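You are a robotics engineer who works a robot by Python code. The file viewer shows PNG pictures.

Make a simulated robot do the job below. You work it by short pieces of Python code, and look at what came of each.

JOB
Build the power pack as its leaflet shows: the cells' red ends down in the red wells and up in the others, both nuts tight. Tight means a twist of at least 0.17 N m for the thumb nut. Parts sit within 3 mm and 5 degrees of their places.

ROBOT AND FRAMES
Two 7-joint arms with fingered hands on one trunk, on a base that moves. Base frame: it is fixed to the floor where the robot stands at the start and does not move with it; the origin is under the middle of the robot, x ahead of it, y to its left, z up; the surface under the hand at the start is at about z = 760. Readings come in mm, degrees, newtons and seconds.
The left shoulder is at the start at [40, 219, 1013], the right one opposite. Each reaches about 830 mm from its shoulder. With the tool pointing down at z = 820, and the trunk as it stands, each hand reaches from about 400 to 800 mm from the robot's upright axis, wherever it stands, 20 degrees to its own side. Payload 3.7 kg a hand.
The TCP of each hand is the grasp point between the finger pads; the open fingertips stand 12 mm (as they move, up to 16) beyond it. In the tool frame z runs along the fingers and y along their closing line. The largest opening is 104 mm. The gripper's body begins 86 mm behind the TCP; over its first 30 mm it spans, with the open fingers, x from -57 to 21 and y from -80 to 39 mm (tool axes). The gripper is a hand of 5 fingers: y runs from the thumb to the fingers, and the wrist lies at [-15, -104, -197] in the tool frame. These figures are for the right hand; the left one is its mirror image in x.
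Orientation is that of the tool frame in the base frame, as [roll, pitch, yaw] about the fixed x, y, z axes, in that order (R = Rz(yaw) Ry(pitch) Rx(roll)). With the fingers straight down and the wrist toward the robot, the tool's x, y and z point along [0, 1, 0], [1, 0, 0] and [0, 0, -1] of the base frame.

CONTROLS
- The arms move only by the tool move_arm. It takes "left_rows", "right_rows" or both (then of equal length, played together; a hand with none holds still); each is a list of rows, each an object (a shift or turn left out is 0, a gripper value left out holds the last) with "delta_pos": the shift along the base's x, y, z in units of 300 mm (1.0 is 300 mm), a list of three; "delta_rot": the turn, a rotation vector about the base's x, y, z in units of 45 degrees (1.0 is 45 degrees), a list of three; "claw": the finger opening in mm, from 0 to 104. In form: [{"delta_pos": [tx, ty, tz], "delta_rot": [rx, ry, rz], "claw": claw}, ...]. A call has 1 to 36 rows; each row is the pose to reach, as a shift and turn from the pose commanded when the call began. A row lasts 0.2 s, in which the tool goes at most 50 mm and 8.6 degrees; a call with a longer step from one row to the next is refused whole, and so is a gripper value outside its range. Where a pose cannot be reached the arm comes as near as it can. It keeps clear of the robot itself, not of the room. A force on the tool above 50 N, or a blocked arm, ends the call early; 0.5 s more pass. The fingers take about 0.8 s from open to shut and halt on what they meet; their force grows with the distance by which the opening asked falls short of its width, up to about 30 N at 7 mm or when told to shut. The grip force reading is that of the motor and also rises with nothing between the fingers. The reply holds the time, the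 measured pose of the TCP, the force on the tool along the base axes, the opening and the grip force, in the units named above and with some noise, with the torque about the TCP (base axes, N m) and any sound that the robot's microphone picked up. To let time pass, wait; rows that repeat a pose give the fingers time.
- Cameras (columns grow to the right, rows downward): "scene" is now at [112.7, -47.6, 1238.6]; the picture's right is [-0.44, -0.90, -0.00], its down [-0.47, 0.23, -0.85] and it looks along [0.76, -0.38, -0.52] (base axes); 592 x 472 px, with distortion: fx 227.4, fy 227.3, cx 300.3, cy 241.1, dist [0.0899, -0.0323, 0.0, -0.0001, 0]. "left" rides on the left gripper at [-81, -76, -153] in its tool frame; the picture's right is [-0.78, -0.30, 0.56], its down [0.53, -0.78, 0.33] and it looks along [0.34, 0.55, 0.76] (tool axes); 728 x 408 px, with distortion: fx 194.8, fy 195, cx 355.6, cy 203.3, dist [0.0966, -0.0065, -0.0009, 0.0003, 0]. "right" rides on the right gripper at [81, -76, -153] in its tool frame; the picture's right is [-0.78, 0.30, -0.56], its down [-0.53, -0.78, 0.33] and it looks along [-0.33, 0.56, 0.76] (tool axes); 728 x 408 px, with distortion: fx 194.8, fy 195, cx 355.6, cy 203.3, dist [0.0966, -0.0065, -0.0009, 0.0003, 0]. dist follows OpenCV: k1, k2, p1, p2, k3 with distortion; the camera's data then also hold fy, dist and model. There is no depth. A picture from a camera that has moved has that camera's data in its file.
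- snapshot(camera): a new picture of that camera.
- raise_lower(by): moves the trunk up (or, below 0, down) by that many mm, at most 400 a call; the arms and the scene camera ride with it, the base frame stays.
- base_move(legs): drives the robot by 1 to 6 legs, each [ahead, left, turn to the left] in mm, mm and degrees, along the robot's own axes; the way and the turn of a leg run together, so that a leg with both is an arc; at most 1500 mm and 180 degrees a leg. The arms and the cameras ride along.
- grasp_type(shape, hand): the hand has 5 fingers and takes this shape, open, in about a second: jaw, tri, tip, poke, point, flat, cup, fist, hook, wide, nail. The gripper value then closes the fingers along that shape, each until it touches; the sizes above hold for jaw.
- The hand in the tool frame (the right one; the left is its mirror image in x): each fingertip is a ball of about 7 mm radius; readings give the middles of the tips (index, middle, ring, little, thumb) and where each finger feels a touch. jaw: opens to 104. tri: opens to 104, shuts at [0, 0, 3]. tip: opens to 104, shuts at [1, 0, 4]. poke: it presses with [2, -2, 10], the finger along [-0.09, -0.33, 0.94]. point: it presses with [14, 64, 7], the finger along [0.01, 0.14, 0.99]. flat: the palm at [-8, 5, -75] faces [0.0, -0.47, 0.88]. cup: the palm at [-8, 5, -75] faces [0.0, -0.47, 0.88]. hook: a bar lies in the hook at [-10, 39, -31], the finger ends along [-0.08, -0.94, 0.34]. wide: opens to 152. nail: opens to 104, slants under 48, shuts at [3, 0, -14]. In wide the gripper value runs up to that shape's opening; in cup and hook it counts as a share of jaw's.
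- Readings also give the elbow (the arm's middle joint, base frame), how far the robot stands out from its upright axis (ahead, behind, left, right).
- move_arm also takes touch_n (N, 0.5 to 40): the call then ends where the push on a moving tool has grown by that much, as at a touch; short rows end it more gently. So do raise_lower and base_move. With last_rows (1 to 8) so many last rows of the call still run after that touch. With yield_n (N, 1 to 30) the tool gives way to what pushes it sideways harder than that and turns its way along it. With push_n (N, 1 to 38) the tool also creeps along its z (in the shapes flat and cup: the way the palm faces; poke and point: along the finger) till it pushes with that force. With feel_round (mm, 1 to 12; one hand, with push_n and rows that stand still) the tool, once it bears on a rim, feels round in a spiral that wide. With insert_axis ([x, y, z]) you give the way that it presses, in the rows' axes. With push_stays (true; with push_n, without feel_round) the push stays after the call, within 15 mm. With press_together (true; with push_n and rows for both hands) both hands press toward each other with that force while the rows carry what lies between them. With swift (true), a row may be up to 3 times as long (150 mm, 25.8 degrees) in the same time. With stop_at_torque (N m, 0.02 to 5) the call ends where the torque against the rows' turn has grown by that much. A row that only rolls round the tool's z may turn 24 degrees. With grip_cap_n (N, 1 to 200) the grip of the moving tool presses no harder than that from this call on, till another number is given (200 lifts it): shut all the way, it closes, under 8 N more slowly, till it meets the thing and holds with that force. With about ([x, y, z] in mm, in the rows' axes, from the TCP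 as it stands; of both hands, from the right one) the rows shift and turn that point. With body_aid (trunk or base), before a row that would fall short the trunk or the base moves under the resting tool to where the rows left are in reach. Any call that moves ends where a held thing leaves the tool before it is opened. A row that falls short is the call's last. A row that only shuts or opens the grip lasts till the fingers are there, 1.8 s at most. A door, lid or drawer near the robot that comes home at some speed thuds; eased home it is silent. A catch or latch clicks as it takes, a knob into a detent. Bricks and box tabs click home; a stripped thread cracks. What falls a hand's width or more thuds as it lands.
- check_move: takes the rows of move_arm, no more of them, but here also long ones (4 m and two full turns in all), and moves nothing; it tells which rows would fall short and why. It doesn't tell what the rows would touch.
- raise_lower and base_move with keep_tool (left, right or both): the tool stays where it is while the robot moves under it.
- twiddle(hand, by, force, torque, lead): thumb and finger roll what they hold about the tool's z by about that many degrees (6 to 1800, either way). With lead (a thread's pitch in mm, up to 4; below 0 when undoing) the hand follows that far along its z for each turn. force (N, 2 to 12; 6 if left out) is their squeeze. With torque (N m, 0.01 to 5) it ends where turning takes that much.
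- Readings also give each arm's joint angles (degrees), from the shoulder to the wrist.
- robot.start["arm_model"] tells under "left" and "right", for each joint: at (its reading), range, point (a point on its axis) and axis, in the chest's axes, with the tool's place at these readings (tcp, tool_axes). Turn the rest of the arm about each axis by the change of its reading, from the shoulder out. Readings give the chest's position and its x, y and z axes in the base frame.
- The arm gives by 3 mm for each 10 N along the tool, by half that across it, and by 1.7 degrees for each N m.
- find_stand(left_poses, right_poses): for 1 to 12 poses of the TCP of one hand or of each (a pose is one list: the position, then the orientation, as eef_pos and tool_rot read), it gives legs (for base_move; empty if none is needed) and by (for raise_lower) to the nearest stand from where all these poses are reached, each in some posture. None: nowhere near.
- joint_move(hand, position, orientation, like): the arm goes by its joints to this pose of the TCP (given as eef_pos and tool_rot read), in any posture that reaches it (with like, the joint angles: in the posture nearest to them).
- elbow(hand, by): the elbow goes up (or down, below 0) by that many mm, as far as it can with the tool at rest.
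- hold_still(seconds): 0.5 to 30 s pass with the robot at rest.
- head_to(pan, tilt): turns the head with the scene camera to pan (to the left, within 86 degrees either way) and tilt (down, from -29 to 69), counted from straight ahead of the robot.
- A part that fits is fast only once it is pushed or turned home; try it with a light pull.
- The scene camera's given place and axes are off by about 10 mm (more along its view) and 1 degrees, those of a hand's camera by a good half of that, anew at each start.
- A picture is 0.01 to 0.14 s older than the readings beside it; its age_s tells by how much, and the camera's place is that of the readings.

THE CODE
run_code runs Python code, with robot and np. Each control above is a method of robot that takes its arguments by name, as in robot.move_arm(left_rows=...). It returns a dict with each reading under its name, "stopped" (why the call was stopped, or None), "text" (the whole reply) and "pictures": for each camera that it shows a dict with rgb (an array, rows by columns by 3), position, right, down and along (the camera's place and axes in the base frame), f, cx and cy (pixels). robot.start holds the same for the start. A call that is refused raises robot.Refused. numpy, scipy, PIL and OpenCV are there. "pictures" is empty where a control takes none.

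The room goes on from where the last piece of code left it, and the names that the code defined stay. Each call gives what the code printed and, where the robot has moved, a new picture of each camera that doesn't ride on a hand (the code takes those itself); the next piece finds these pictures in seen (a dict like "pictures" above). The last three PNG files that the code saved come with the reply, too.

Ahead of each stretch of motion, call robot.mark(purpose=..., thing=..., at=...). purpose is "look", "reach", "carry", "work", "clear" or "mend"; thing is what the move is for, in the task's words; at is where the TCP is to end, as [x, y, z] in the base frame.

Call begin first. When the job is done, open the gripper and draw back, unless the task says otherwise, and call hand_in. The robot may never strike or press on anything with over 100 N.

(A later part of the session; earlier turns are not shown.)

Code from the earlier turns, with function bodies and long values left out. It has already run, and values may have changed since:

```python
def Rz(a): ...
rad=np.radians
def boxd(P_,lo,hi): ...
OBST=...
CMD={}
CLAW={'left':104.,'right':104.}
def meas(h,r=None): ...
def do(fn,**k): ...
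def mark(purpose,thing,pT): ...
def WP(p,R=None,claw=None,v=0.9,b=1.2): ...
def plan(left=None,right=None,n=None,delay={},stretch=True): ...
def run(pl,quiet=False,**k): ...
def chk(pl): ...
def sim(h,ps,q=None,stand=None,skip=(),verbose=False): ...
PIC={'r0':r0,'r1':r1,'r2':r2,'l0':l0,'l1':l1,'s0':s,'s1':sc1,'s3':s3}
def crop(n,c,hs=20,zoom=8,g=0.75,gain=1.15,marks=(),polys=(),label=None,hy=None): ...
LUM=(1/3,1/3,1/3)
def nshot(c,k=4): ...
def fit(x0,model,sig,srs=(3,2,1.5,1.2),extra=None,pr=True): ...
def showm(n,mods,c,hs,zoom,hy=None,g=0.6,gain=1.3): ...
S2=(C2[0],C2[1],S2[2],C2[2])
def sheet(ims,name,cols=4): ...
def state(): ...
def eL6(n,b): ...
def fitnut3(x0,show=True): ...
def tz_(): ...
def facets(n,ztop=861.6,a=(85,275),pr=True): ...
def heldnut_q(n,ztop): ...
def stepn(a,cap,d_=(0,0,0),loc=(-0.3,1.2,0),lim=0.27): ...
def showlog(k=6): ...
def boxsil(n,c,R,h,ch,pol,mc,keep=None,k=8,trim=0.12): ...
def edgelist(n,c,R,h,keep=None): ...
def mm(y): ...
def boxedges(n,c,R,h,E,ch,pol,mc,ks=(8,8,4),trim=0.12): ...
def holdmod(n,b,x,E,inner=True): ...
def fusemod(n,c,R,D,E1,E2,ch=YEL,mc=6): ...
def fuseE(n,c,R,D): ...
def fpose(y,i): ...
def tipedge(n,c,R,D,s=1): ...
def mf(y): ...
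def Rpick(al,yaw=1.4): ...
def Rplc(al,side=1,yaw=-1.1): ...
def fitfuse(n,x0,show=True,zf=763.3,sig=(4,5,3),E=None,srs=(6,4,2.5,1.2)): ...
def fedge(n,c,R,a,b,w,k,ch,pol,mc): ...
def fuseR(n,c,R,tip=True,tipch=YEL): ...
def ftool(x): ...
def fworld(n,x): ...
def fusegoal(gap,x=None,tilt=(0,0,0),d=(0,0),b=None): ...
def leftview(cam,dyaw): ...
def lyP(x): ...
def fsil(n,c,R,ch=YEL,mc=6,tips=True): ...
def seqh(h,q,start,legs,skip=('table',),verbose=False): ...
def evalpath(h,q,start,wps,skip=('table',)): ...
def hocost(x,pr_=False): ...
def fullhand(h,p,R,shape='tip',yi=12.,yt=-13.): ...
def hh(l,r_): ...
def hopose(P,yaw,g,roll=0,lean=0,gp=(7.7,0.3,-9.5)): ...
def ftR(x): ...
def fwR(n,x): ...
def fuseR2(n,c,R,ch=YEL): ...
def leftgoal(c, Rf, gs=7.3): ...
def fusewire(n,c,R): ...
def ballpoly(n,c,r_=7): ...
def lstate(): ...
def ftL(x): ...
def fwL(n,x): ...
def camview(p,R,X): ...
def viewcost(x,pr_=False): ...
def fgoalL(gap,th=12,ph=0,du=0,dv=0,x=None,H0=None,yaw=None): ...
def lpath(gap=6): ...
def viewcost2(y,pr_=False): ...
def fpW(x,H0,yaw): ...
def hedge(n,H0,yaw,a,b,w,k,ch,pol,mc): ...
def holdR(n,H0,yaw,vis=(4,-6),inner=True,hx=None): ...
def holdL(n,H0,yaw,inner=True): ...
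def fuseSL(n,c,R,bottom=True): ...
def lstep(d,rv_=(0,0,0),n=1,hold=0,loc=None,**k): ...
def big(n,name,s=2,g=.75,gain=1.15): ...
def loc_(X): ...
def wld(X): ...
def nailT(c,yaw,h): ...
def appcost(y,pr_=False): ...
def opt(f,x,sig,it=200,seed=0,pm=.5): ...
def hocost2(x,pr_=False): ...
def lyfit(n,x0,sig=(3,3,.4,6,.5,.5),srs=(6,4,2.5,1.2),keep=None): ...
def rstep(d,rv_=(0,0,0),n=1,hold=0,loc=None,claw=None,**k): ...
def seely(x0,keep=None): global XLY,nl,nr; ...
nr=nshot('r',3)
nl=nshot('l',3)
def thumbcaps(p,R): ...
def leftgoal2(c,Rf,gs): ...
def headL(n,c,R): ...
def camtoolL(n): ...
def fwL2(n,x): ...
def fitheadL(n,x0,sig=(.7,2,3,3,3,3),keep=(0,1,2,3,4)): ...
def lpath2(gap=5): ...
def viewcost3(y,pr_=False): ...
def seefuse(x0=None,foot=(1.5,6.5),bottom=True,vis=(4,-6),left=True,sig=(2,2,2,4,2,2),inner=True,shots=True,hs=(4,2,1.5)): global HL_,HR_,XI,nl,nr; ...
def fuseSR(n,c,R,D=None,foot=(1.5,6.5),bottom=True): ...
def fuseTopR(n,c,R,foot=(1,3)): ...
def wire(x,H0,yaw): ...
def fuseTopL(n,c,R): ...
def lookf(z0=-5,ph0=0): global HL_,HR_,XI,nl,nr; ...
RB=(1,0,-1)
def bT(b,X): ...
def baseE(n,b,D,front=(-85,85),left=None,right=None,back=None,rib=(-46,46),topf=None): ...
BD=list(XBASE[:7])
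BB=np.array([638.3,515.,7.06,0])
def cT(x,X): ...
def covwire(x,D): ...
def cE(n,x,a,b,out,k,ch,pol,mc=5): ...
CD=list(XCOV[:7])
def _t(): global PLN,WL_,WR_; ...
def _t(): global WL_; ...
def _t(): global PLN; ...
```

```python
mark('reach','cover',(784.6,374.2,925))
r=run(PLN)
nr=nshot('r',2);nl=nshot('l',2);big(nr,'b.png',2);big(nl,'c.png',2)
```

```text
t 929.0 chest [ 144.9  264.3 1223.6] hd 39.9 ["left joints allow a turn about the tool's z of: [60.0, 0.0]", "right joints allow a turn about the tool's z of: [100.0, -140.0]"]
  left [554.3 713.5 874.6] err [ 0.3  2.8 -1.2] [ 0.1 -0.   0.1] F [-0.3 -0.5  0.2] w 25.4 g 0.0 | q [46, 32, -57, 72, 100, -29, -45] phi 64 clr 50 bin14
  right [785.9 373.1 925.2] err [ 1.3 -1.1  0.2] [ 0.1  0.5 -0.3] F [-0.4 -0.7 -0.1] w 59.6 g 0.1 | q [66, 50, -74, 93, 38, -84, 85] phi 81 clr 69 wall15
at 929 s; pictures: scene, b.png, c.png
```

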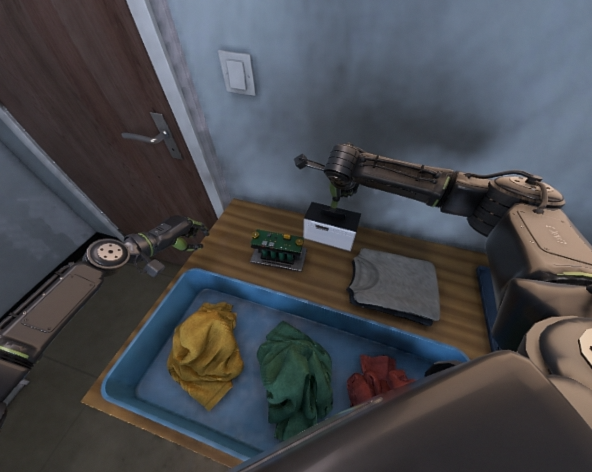

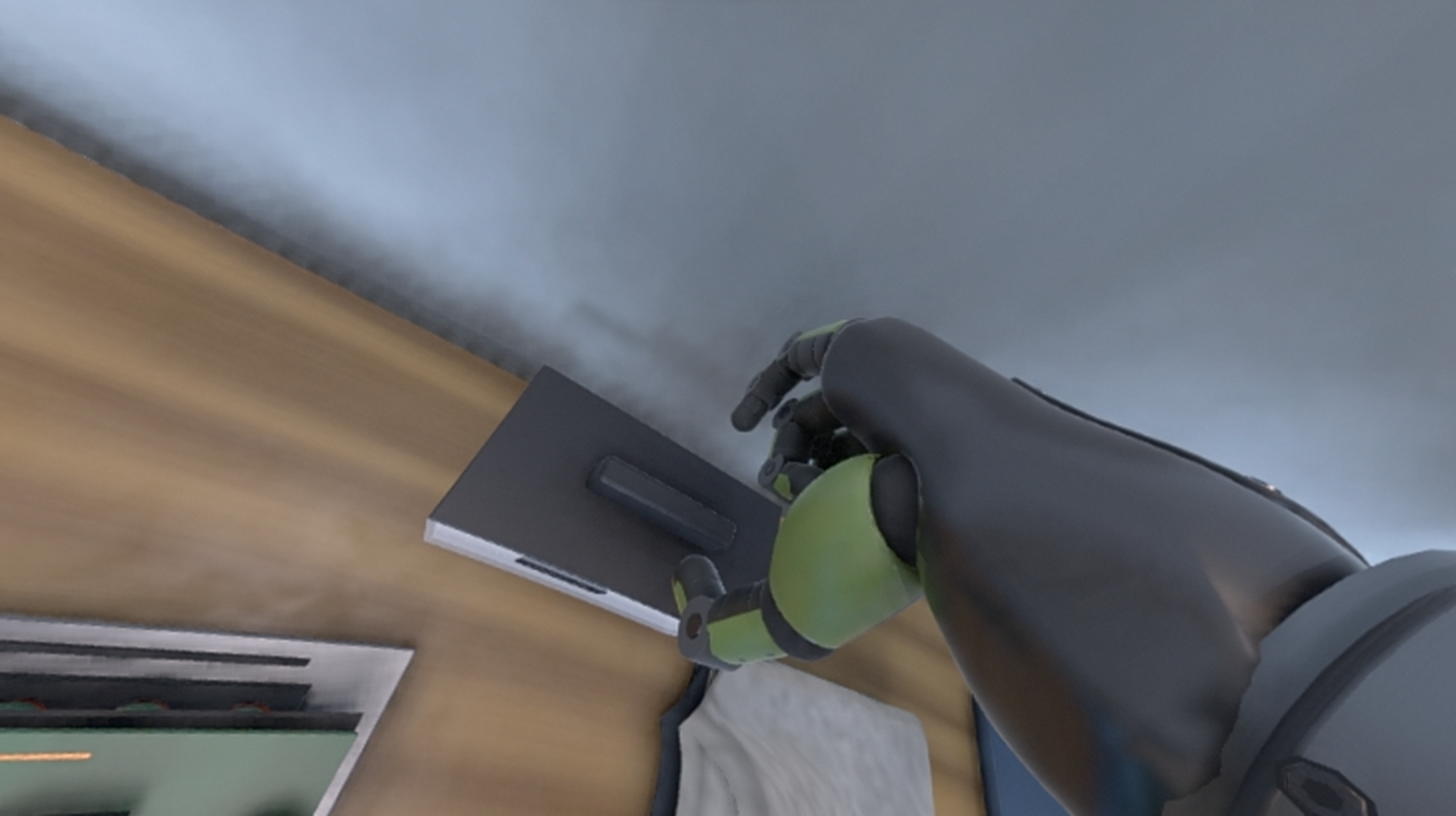

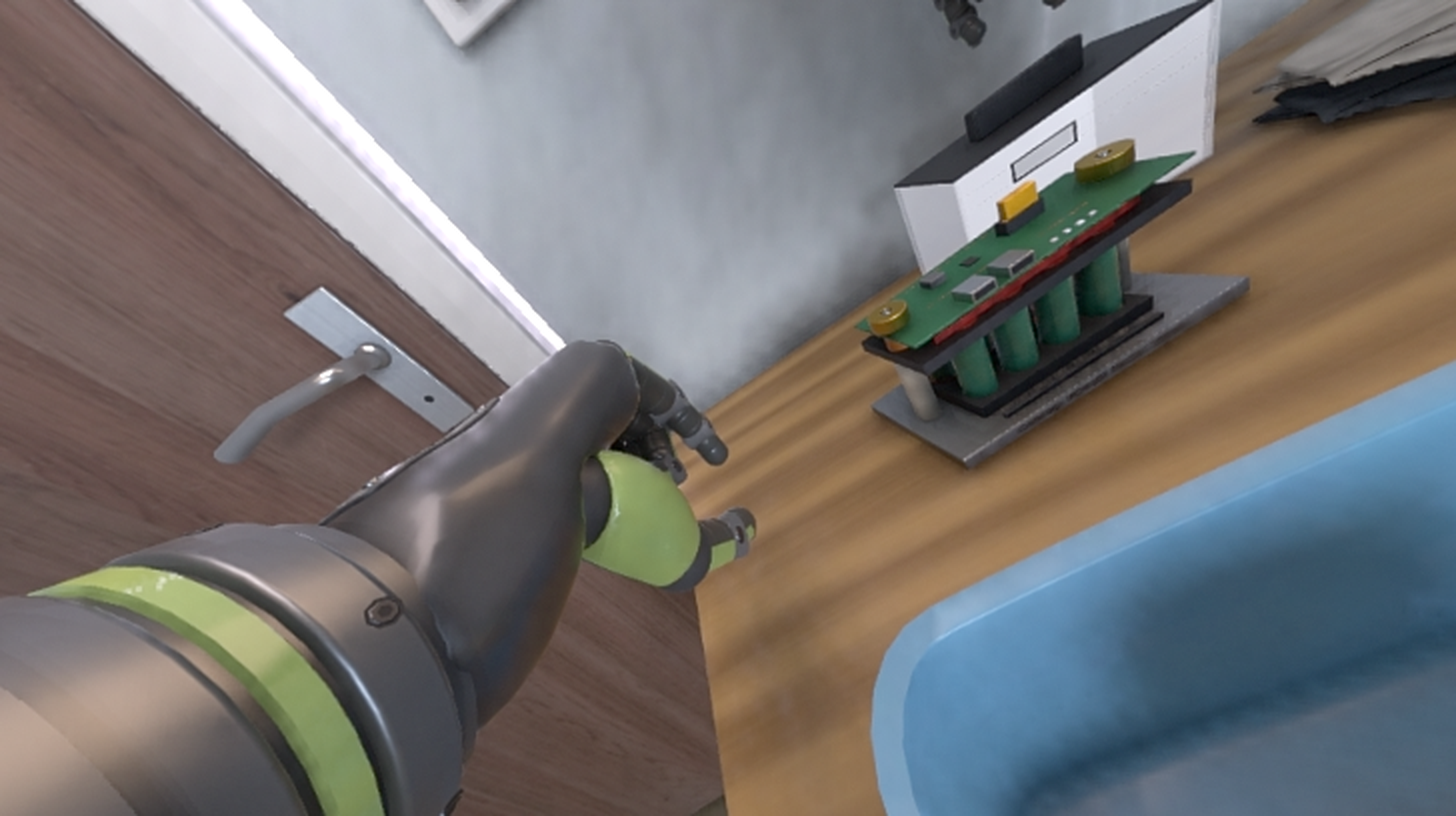

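```python
nr=nshot('r',4);nl=nshot('l',4)
def covR(n,x,D=None,back=(85,0),front=(85,-30),bottom=True,handle=False):
    hu,hv,Hw,Ht,hw,hl,hz=CD if D is None else D
    o=[cE(n,x,[hu,back[0],Ht],[hu,back[1],Ht],[1,0,0],14,LUM,-1),cE(n,x,[hu-3,hv,Ht],[-hu+3,hv,Ht],[0,1,0],14,LUM,-1),cE(n,x,[-hu,85,Hw],[-hu,front[1],Hw],[-1,0,0],18,LUM,-1)]
    if bottom: o+=[cE(n,x,[-hu,front[0],0],[-hu,front[1],0],[-1,0,0],18,RB,-1)]
    return o
def _t():
    x=fit([784.6,374.2,760,-1],lambda x:covR(nr,list(x)+[0,0]),[2,2,.7,1],srs=(4,3,2,1.3))
    p,R=meas('right');print('centre in tool',R.T@(np.array([x[0],x[1],882.])-p))
    sheet([crop(nl,(517,152),112,8,g=.65,gain=1.2,hy=88)],'a.png',1)
    sheet([showm(nr,covR(nr,list(x)+[0,0]),(300,255),100,6,hy=80)],'b.png',1)
    return x
XC0=_t()
print([k for k in PIC if k[0]=='r' and 'read' in PIC[k] and PIC[k]['read']['right_shape']=='tri' and abs(PIC[k]['read']['right_width']-13)<4][:10])
```

```text
fit [784.25, 375.82, 759.94, -0.65] sd [0.11, 0.12, 0.37, 0.12] n 64/64 med 0.06
centre in tool [ 2.7 -1.3 43.2]
['r7', 'r10', 'r11', 'r12', 'r15', 'r21', 'r24', 'r27', 'r30', 'r31']
at 929 s; pictures: a.png, b.png
```

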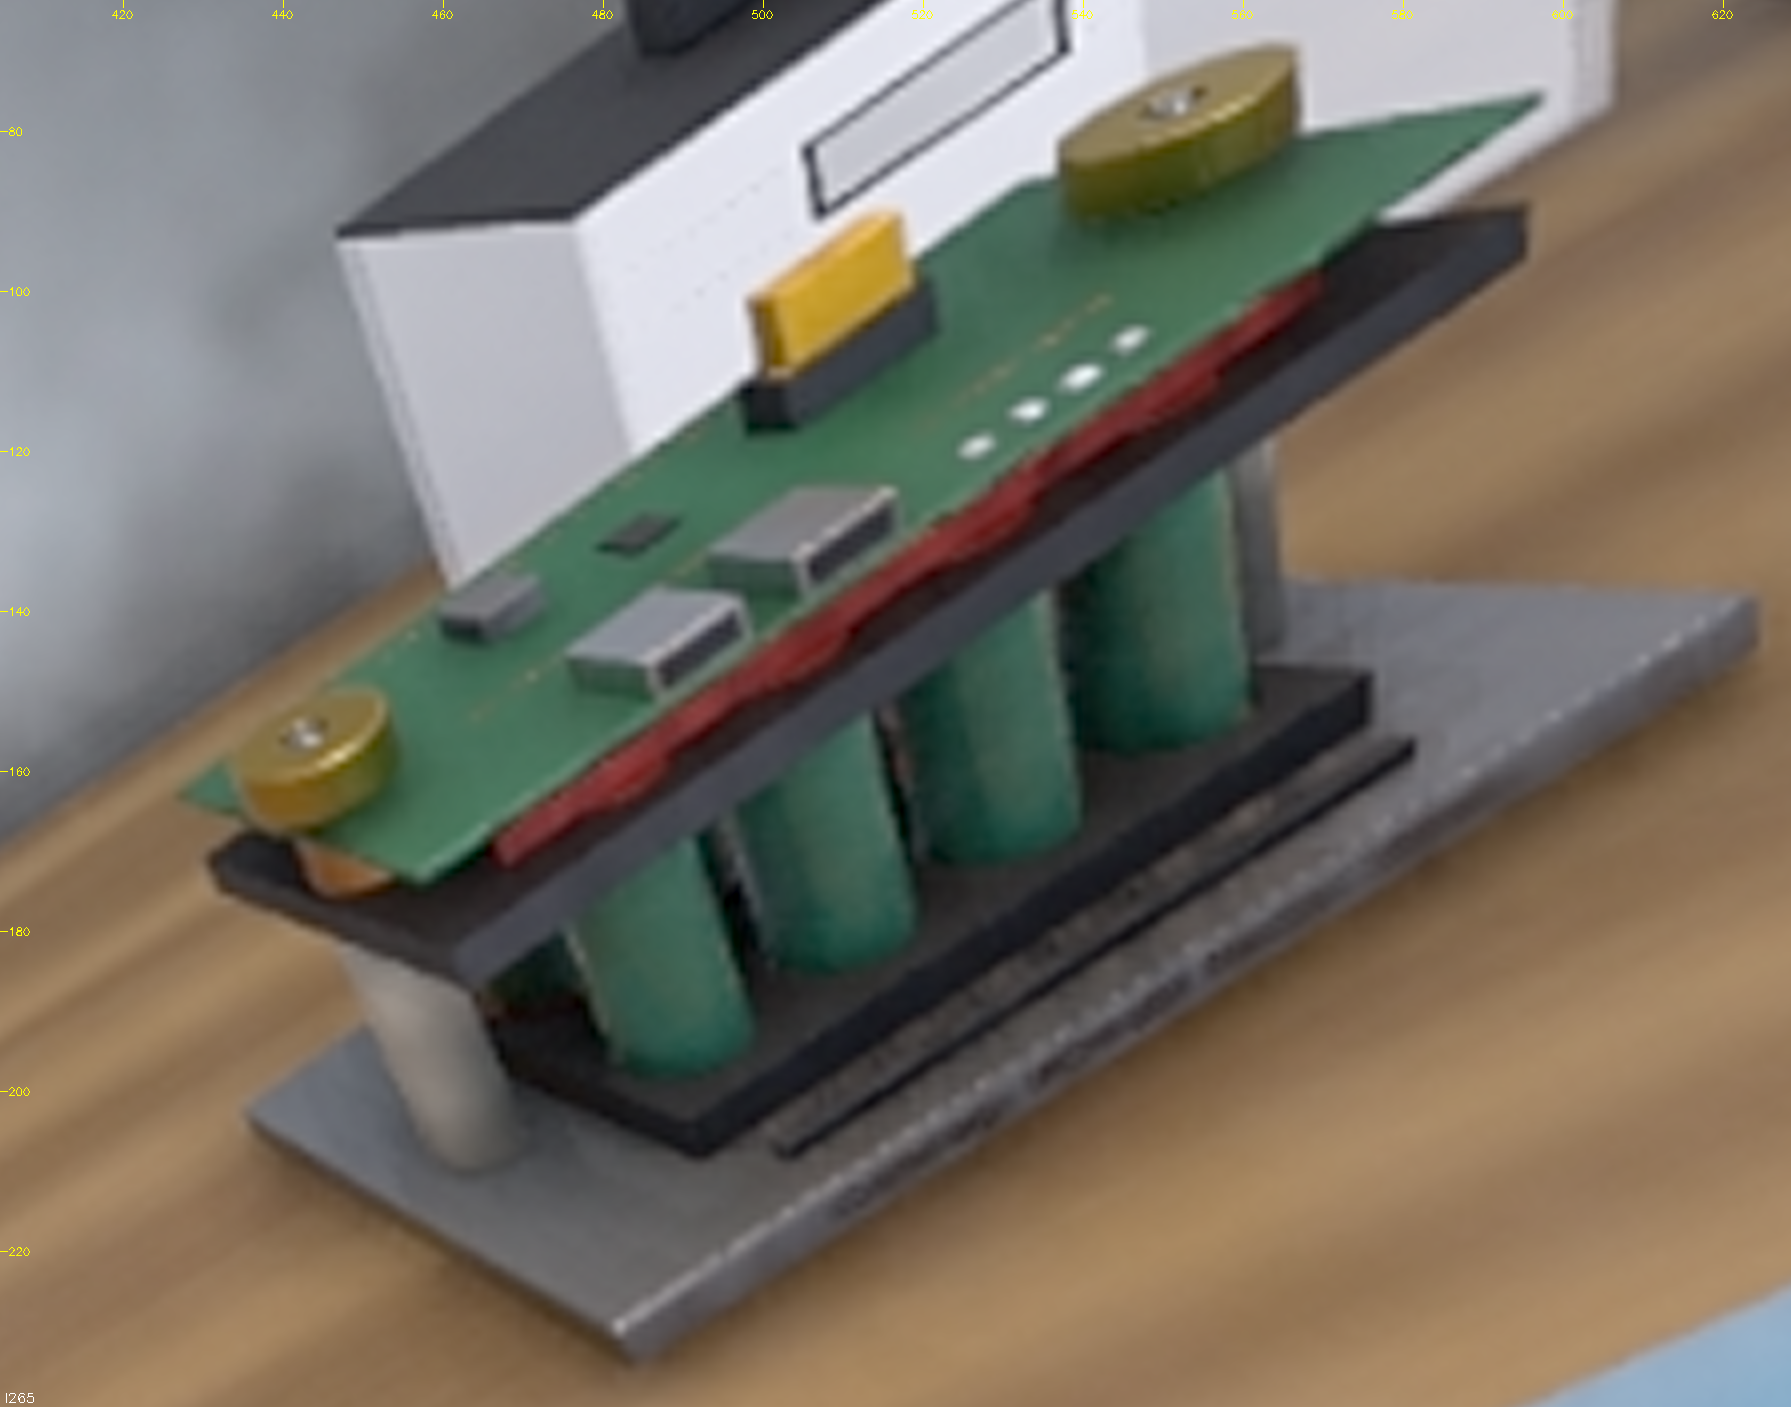

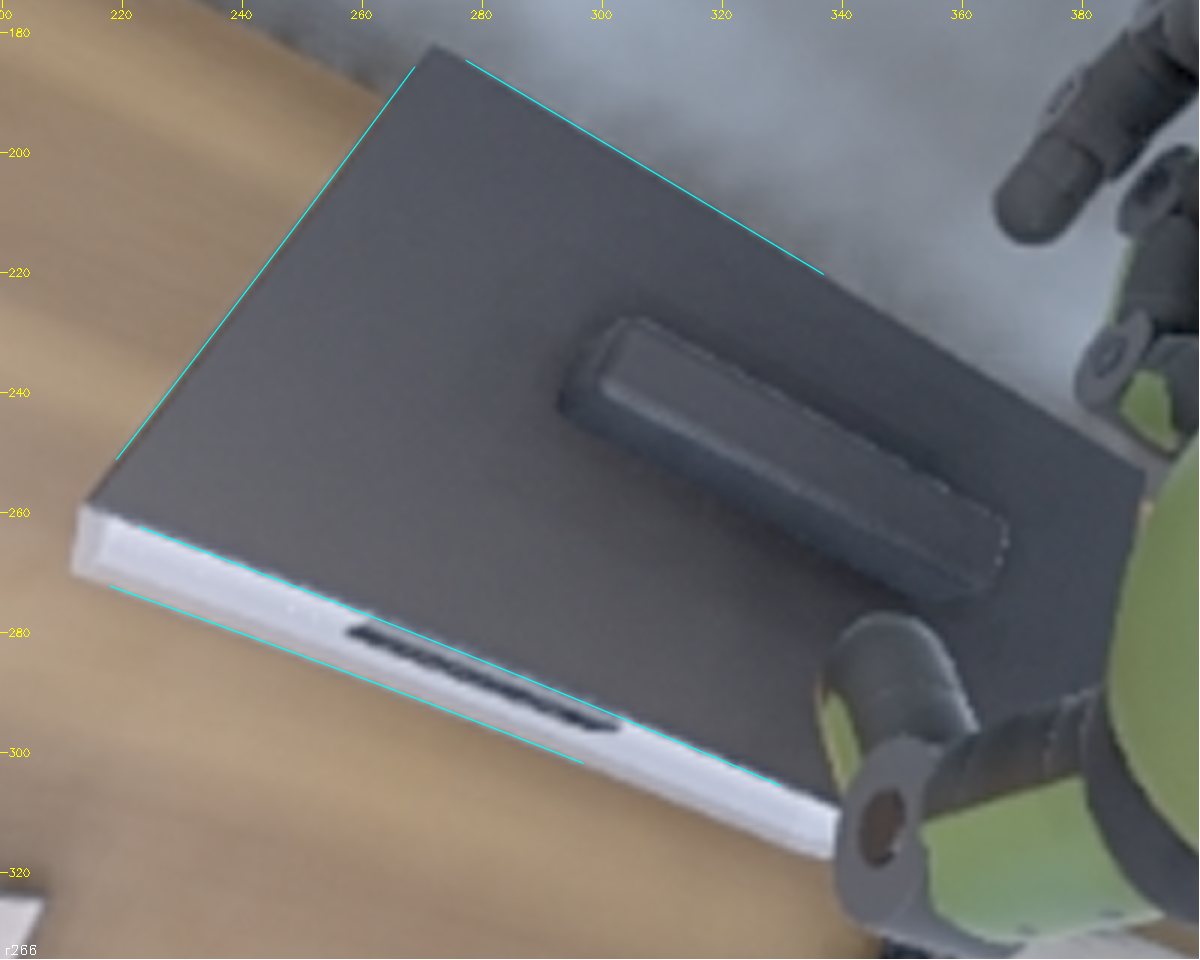

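```python
def _t():
    global nr,nl
    r=do('grasp_type',shape='tri',hand='right');CLAW['right']=104.
    p,R=CMD['right'];a=p+R@[3.5,-1.3,0]+[0,0,-43];Rg=Rz(rad(.4))@R
    mark('reach','cover',a)
    pl=plan(right=[WP(a+[0,0,20],Rg,claw=50),WP(a,Rg,claw=36,v=.35)])
    r=run(pl,quiet=True);state()
    if r['stopped']: return
    r=run({'right':[(a,Rg,0.)]},quiet=True,grip_cap_n=14);state()
    nr=nshot('r',3);big(nr,'b.png',2)
_t()
```

```text
yaw -0.7 p [785.8 375.2 883.1] w 38.7 g 1.3 F [-0.2  0.1 -0.3] T -0.03 0.00 [-0.010] I [ 7.7 24.9  3.8] M [-8.9 26.   4.2] T [ -0.6 -27.9   3.6] None 
yaw -0.7 p [783.5 376.6 881.7] w 9.0 g 13.6 F [-0.9  0.7  0.2] T -0.04 0.01 [0.020] I [ 6.7 10.3  3.4] M [-8.4  9.3  4.3] T [ -0.4 -13.5   2.1] [[7.9, 5.9, 4.1], [-7.8, 6.5, 3.6], None, None, [0.0, -7.6, 2.7]]
at 933 s; pictures: scene, b.png
```

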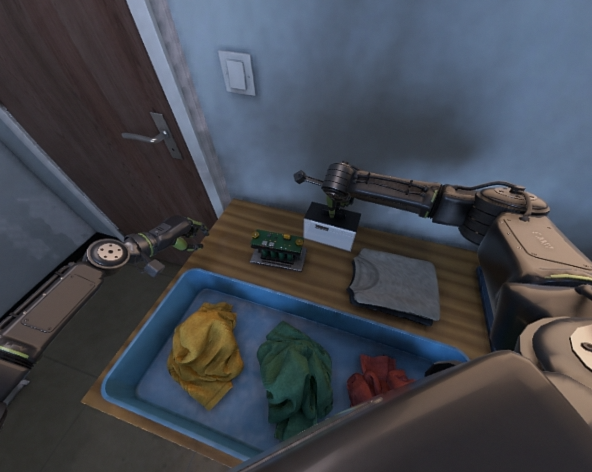

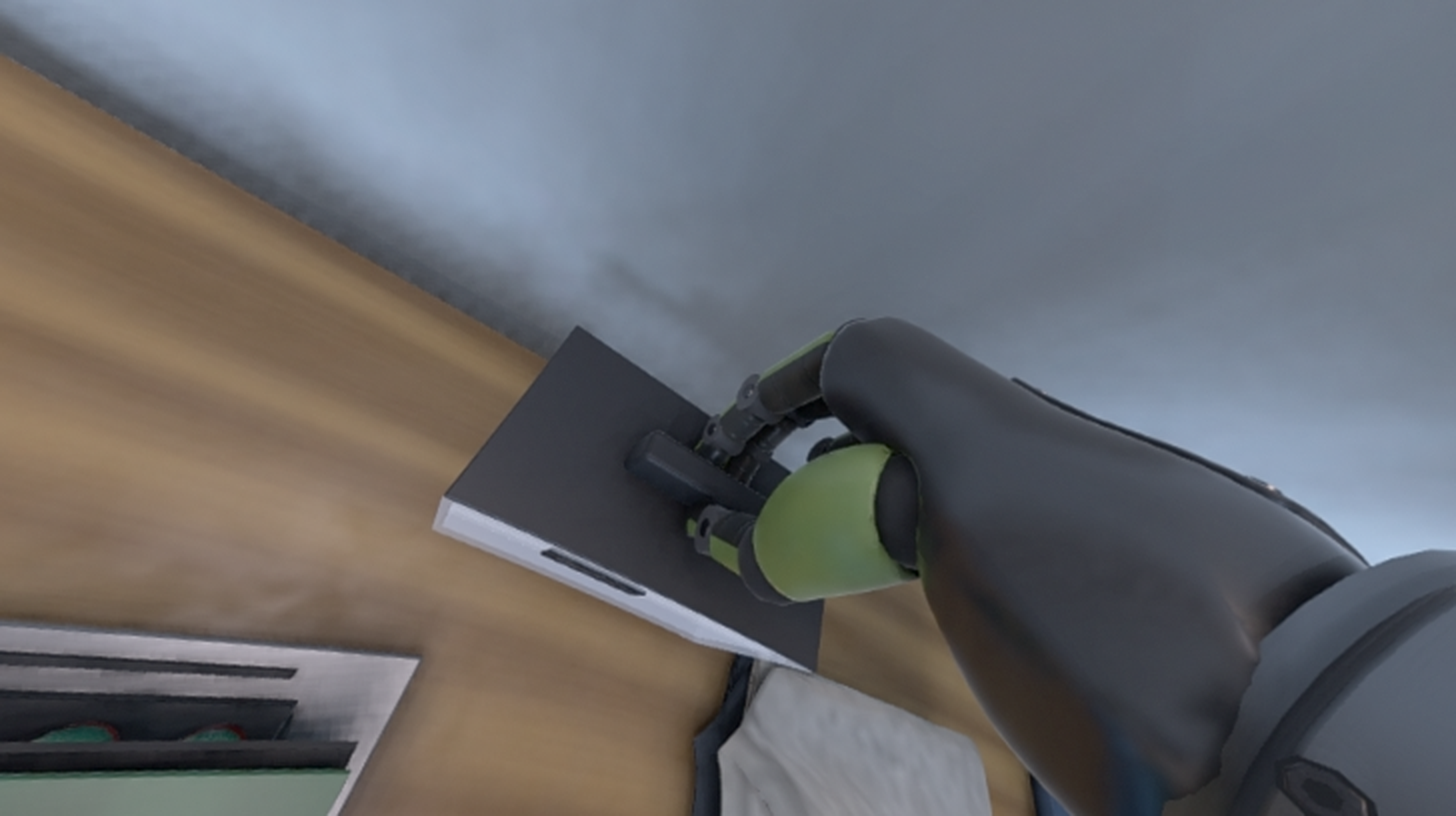

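```python
def _t():
    global nr,nl
    p,R=CMD['right'];Rt=Rz(rad(7.7))@R;tgt=np.array([638.3,515.6,1005.])
    W=[WP(p+[0,0,25],R,v=.35),WP(p+[-3,3,85],R,v=.75),WP([755,403,1016],Rz(rad(2))@R,v=.75),WP(tgt,Rt,v=.7)]
    pl=plan(right=W);pl['right']+=[pl['right'][-1]]*2
    print([np.round(a[0]).tolist() for a in pl['right']]);sim('right',pl['right'],None,S2,('table','cover','handle'))
    mark('carry','cover',(638.3,515.6,891))
    r=run(pl);state()
    nr=nshot('r',3);nl=nshot('l',3);big(nr,'b.png',2);big(nl,'c.png',2)
_t()
```

```text
[[783.0, 378.0, 894.0], [782.0, 379.0, 925.0], [779.0, 382.0, 962.0], [766.0, 393.0, 994.0], [744.0, 414.0, 1013.0], [718.0, 438.0, 1013.0], [694.0, 462.0, 1010.0], [669.0, 486.0, 1008.0], [647.0, 507.0, 1006.0], [638.0, 516.0, 1005.0], [638.0, 516.0, 1005.0], [638.0, 516.0, 1005.0]]
 sim right 12 rows: clr 72 wall15 @0 lim 3@9 err 0.0 dq 5 end [75, 26, -74, 98, 40, -105, 93] phi 74
t 936.7 chest [ 144.1  266.7 1224.1] hd 39.9 ['left_mean force: [-0.01, -0.05, 0.0]', 'right_mean force: [0.28, 0.0, -2.22]', 'right_touch: [[7.5, 5.2, 3.8], [-7.7, 6.2, 4.0], -, -, [0.0, -7.4, 2.3]]', "right joints allow a turn about the tool's z of: [110.0, -180.0]"]
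  right [ 640.3  514.3 1007.6] err [ 2.  -1.3  2.6] [-0.3  0.7 -0.4] F [-0.6  0.2 -1.7] w 8.0 g 14.0 | q [76, 27, -74, 99, 41, -106, 93] phi 75 clr 186 pack15
yaw 6.7 p [ 640.3  514.3 1007.6] w 8.0 g 14.0 F [ 0.2 -0.6  1.7] T -0.00 -0.00 [-0.020] I [ 8.  11.4  4.1] M [-8.  10.5  4.4] T [ -0.4 -13.5   2.1] [[7.5, 5.2, 3.8], [-7.7, 6.2, 4.0], None, None, [0.0, -7.4, 2.3]]
at 937 s; pictures: scene, b.png, c.png
```

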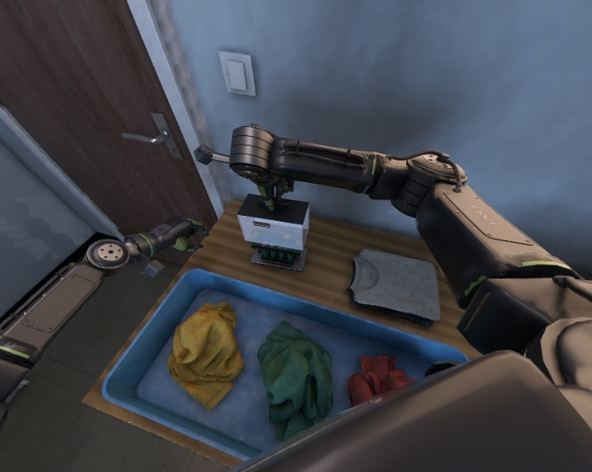

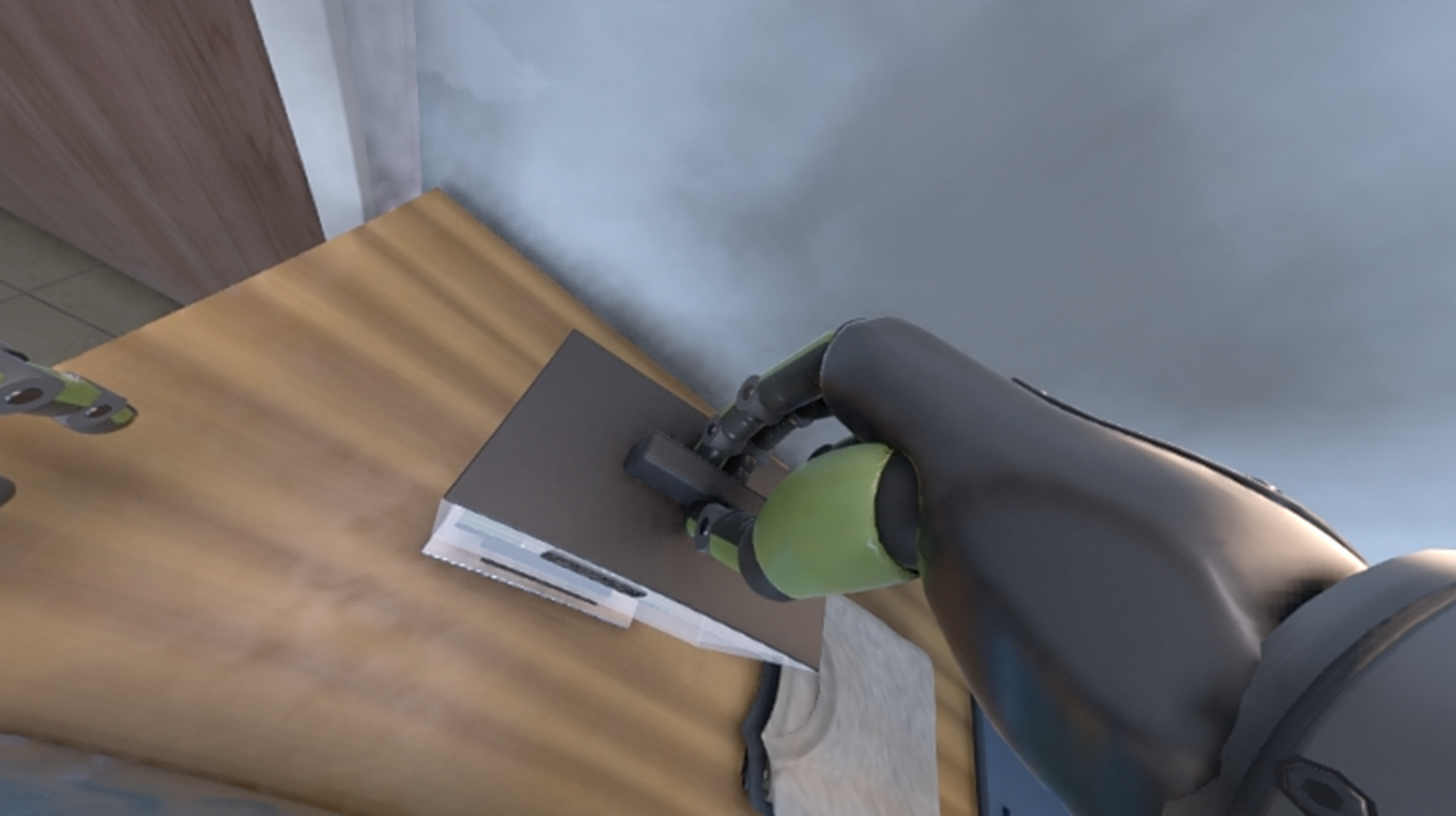

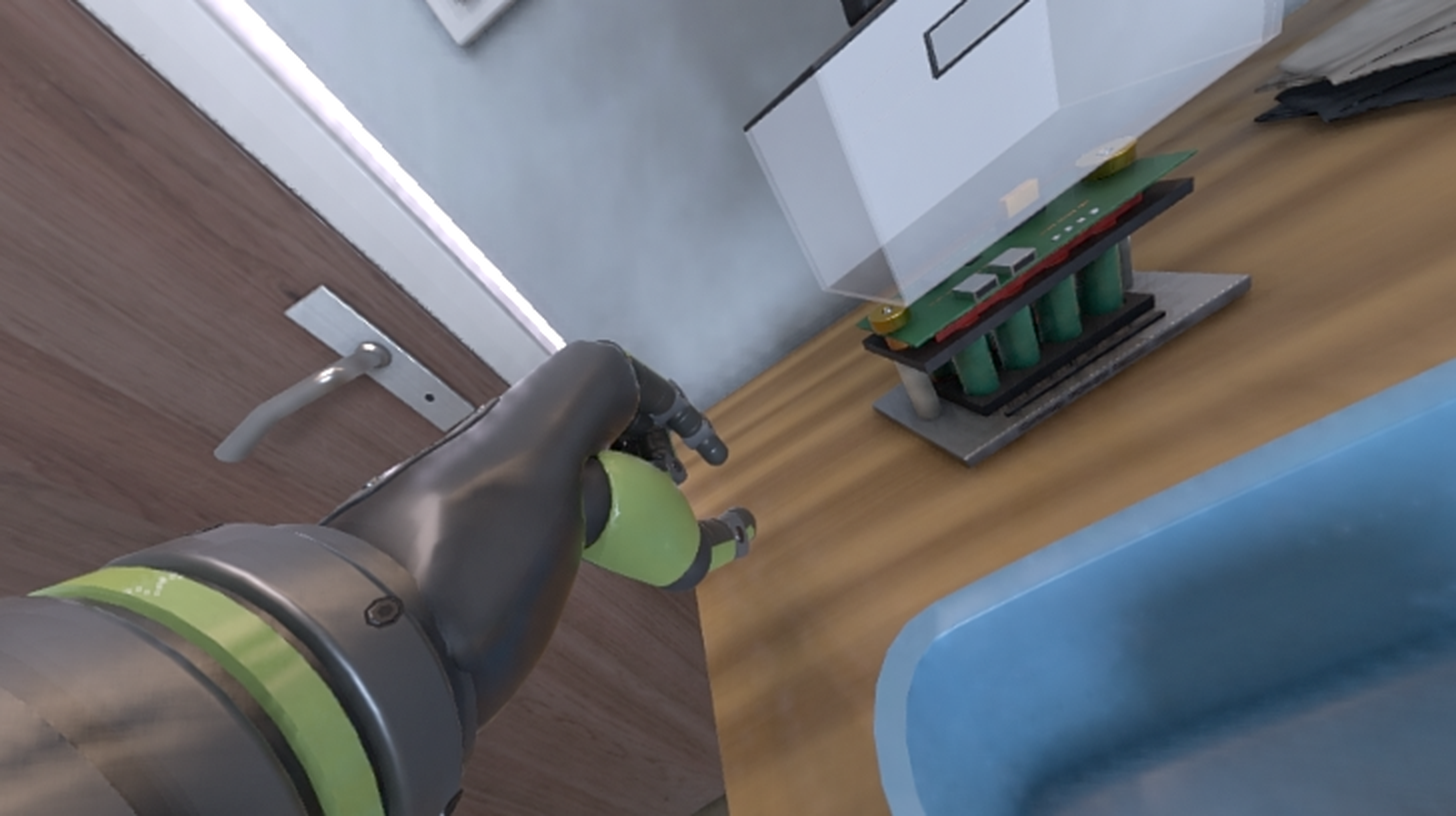

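```python
def absC(b,x):
    c=bT(b,[[x[0],x[1],BD[2]+x[2]]])[0];return [c[0],c[1],c[2],b[2]+x[3],x[4],x[5]]
def covRh(n,x,bot=True):
    hu,hv,Hw,Ht,hw,hl,hz=CD
    o=[cE(n,x,[hu,85,Ht],[hu,20,Ht],[1,0,0],12,LUM,-1),cE(n,x,[hu-3,hv,Ht],[-hu+3,hv,Ht],[0,1,0],14,LUM,-1),cE(n,x,[-hu,85,Hw],[-hu,-85,Hw],[-1,0,0],24,LUM,-1),cE(n,x,[-hu+2,-hv,Ht],[-hu+30,-hv,Ht],[0,-1,0],6,LUM,-1)]
    if bot: o+=[cE(n,x,[-hu,bot[0],0],[-hu,bot[1],0],[-1,0,0],10,RB,-1)]
    return o
def covLh(n,x,fr=((85,-85),),lf=(40,-20),ch=LUM,vb=(5,90),vr=(5,35),topf=None):
    hu,hv,Hw,Ht,hw,hl,hz=CD
    o=[cE(n,x,[hu-2,hv,Hw],[-hu+2,hv,Hw],[0,0,1],12,LUM,1)]
    for a,b in fr: o+=[cE(n,x,[-hu,a,0],[-hu,b,0],[0,0,-1],12,ch,1)]
    if lf: o+=[cE(n,x,[lf[0],hv,0],[lf[1],hv,0],[0,0,-1],10,ch,1)]
    if vb: o+=[cE(n,x,[hu,hv,vb[0]],[hu,hv,vb[1]],[1,1,0],10,LUM,0,3)]
    if vr: o+=[cE(n,x,[-hu,-hv,vr[0]],[-hu,-hv,vr[1]],[-1,-1,0],8,LUM,1,4)]
    if topf: o+=[cE(n,x,[-hu,topf[0],Hw],[-hu,topf[1],Hw],[0,0,1],14,LUM,1)]
    return o
def _t():
    global BLc,BRc,XCV
    BLc=fit(BB,lambda b:baseE(nl,b,BD,left=(-42,42),right=(-42,-5),back=(85,75),topf=(85,55)),[2,2,.3,1],srs=(5,3,2,1.3))
    BRc=fit(BB,lambda b:baseE(nr,b,BD,left=(-45,-38),right=(-45,-36),rib=(-40,46)),[2,2,.5,.7],srs=(4,3,2,1.3))
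    m=lambda x:covRh(nr,absC(BRc,x),bot=(-35,-80))+covLh(nl,absC(BLc,x),fr=((85,-25),(-55,-85)),topf=(85,60))
    XCV=fit([0,0,115,0,0,0],m,[3,3,3,1,1.5,1.5],srs=(6,4,2,1.3))
    sheet([showm(nr,m(XCV)+baseE(nr,BRc,BD,left=(-45,-38),right=(-45,-36),rib=(-40,46)),(312,255),112,8,hy=95)],'a.png',1)
    sheet([showm(nl,m(XCV)+baseE(nl,BLc,BD,left=(-42,42),right=(-42,-5),back=(85,75),topf=(85,55)),(510,120),145,6,hy=120)],'b.png',1)
_t()
```

```text
fit [642.85, 511.31, 7.27, -0.38] sd [0.41, 0.41, 0.12, 0.44] n 76/76 med 0.22
fit [638.23, 515.45, 6.85, 1.07] sd [0.11, 0.25, 0.15, 0.62] n 72/74 med 0.19
fit [-2.98, -0.08, 114.51, -0.15, 0.51, 1.53] sd [0.16, 0.14, 0.1, 0.08, 0.07, 0.1] n 114/144 med 0.2
at 937 s; pictures: a.png, b.png
```

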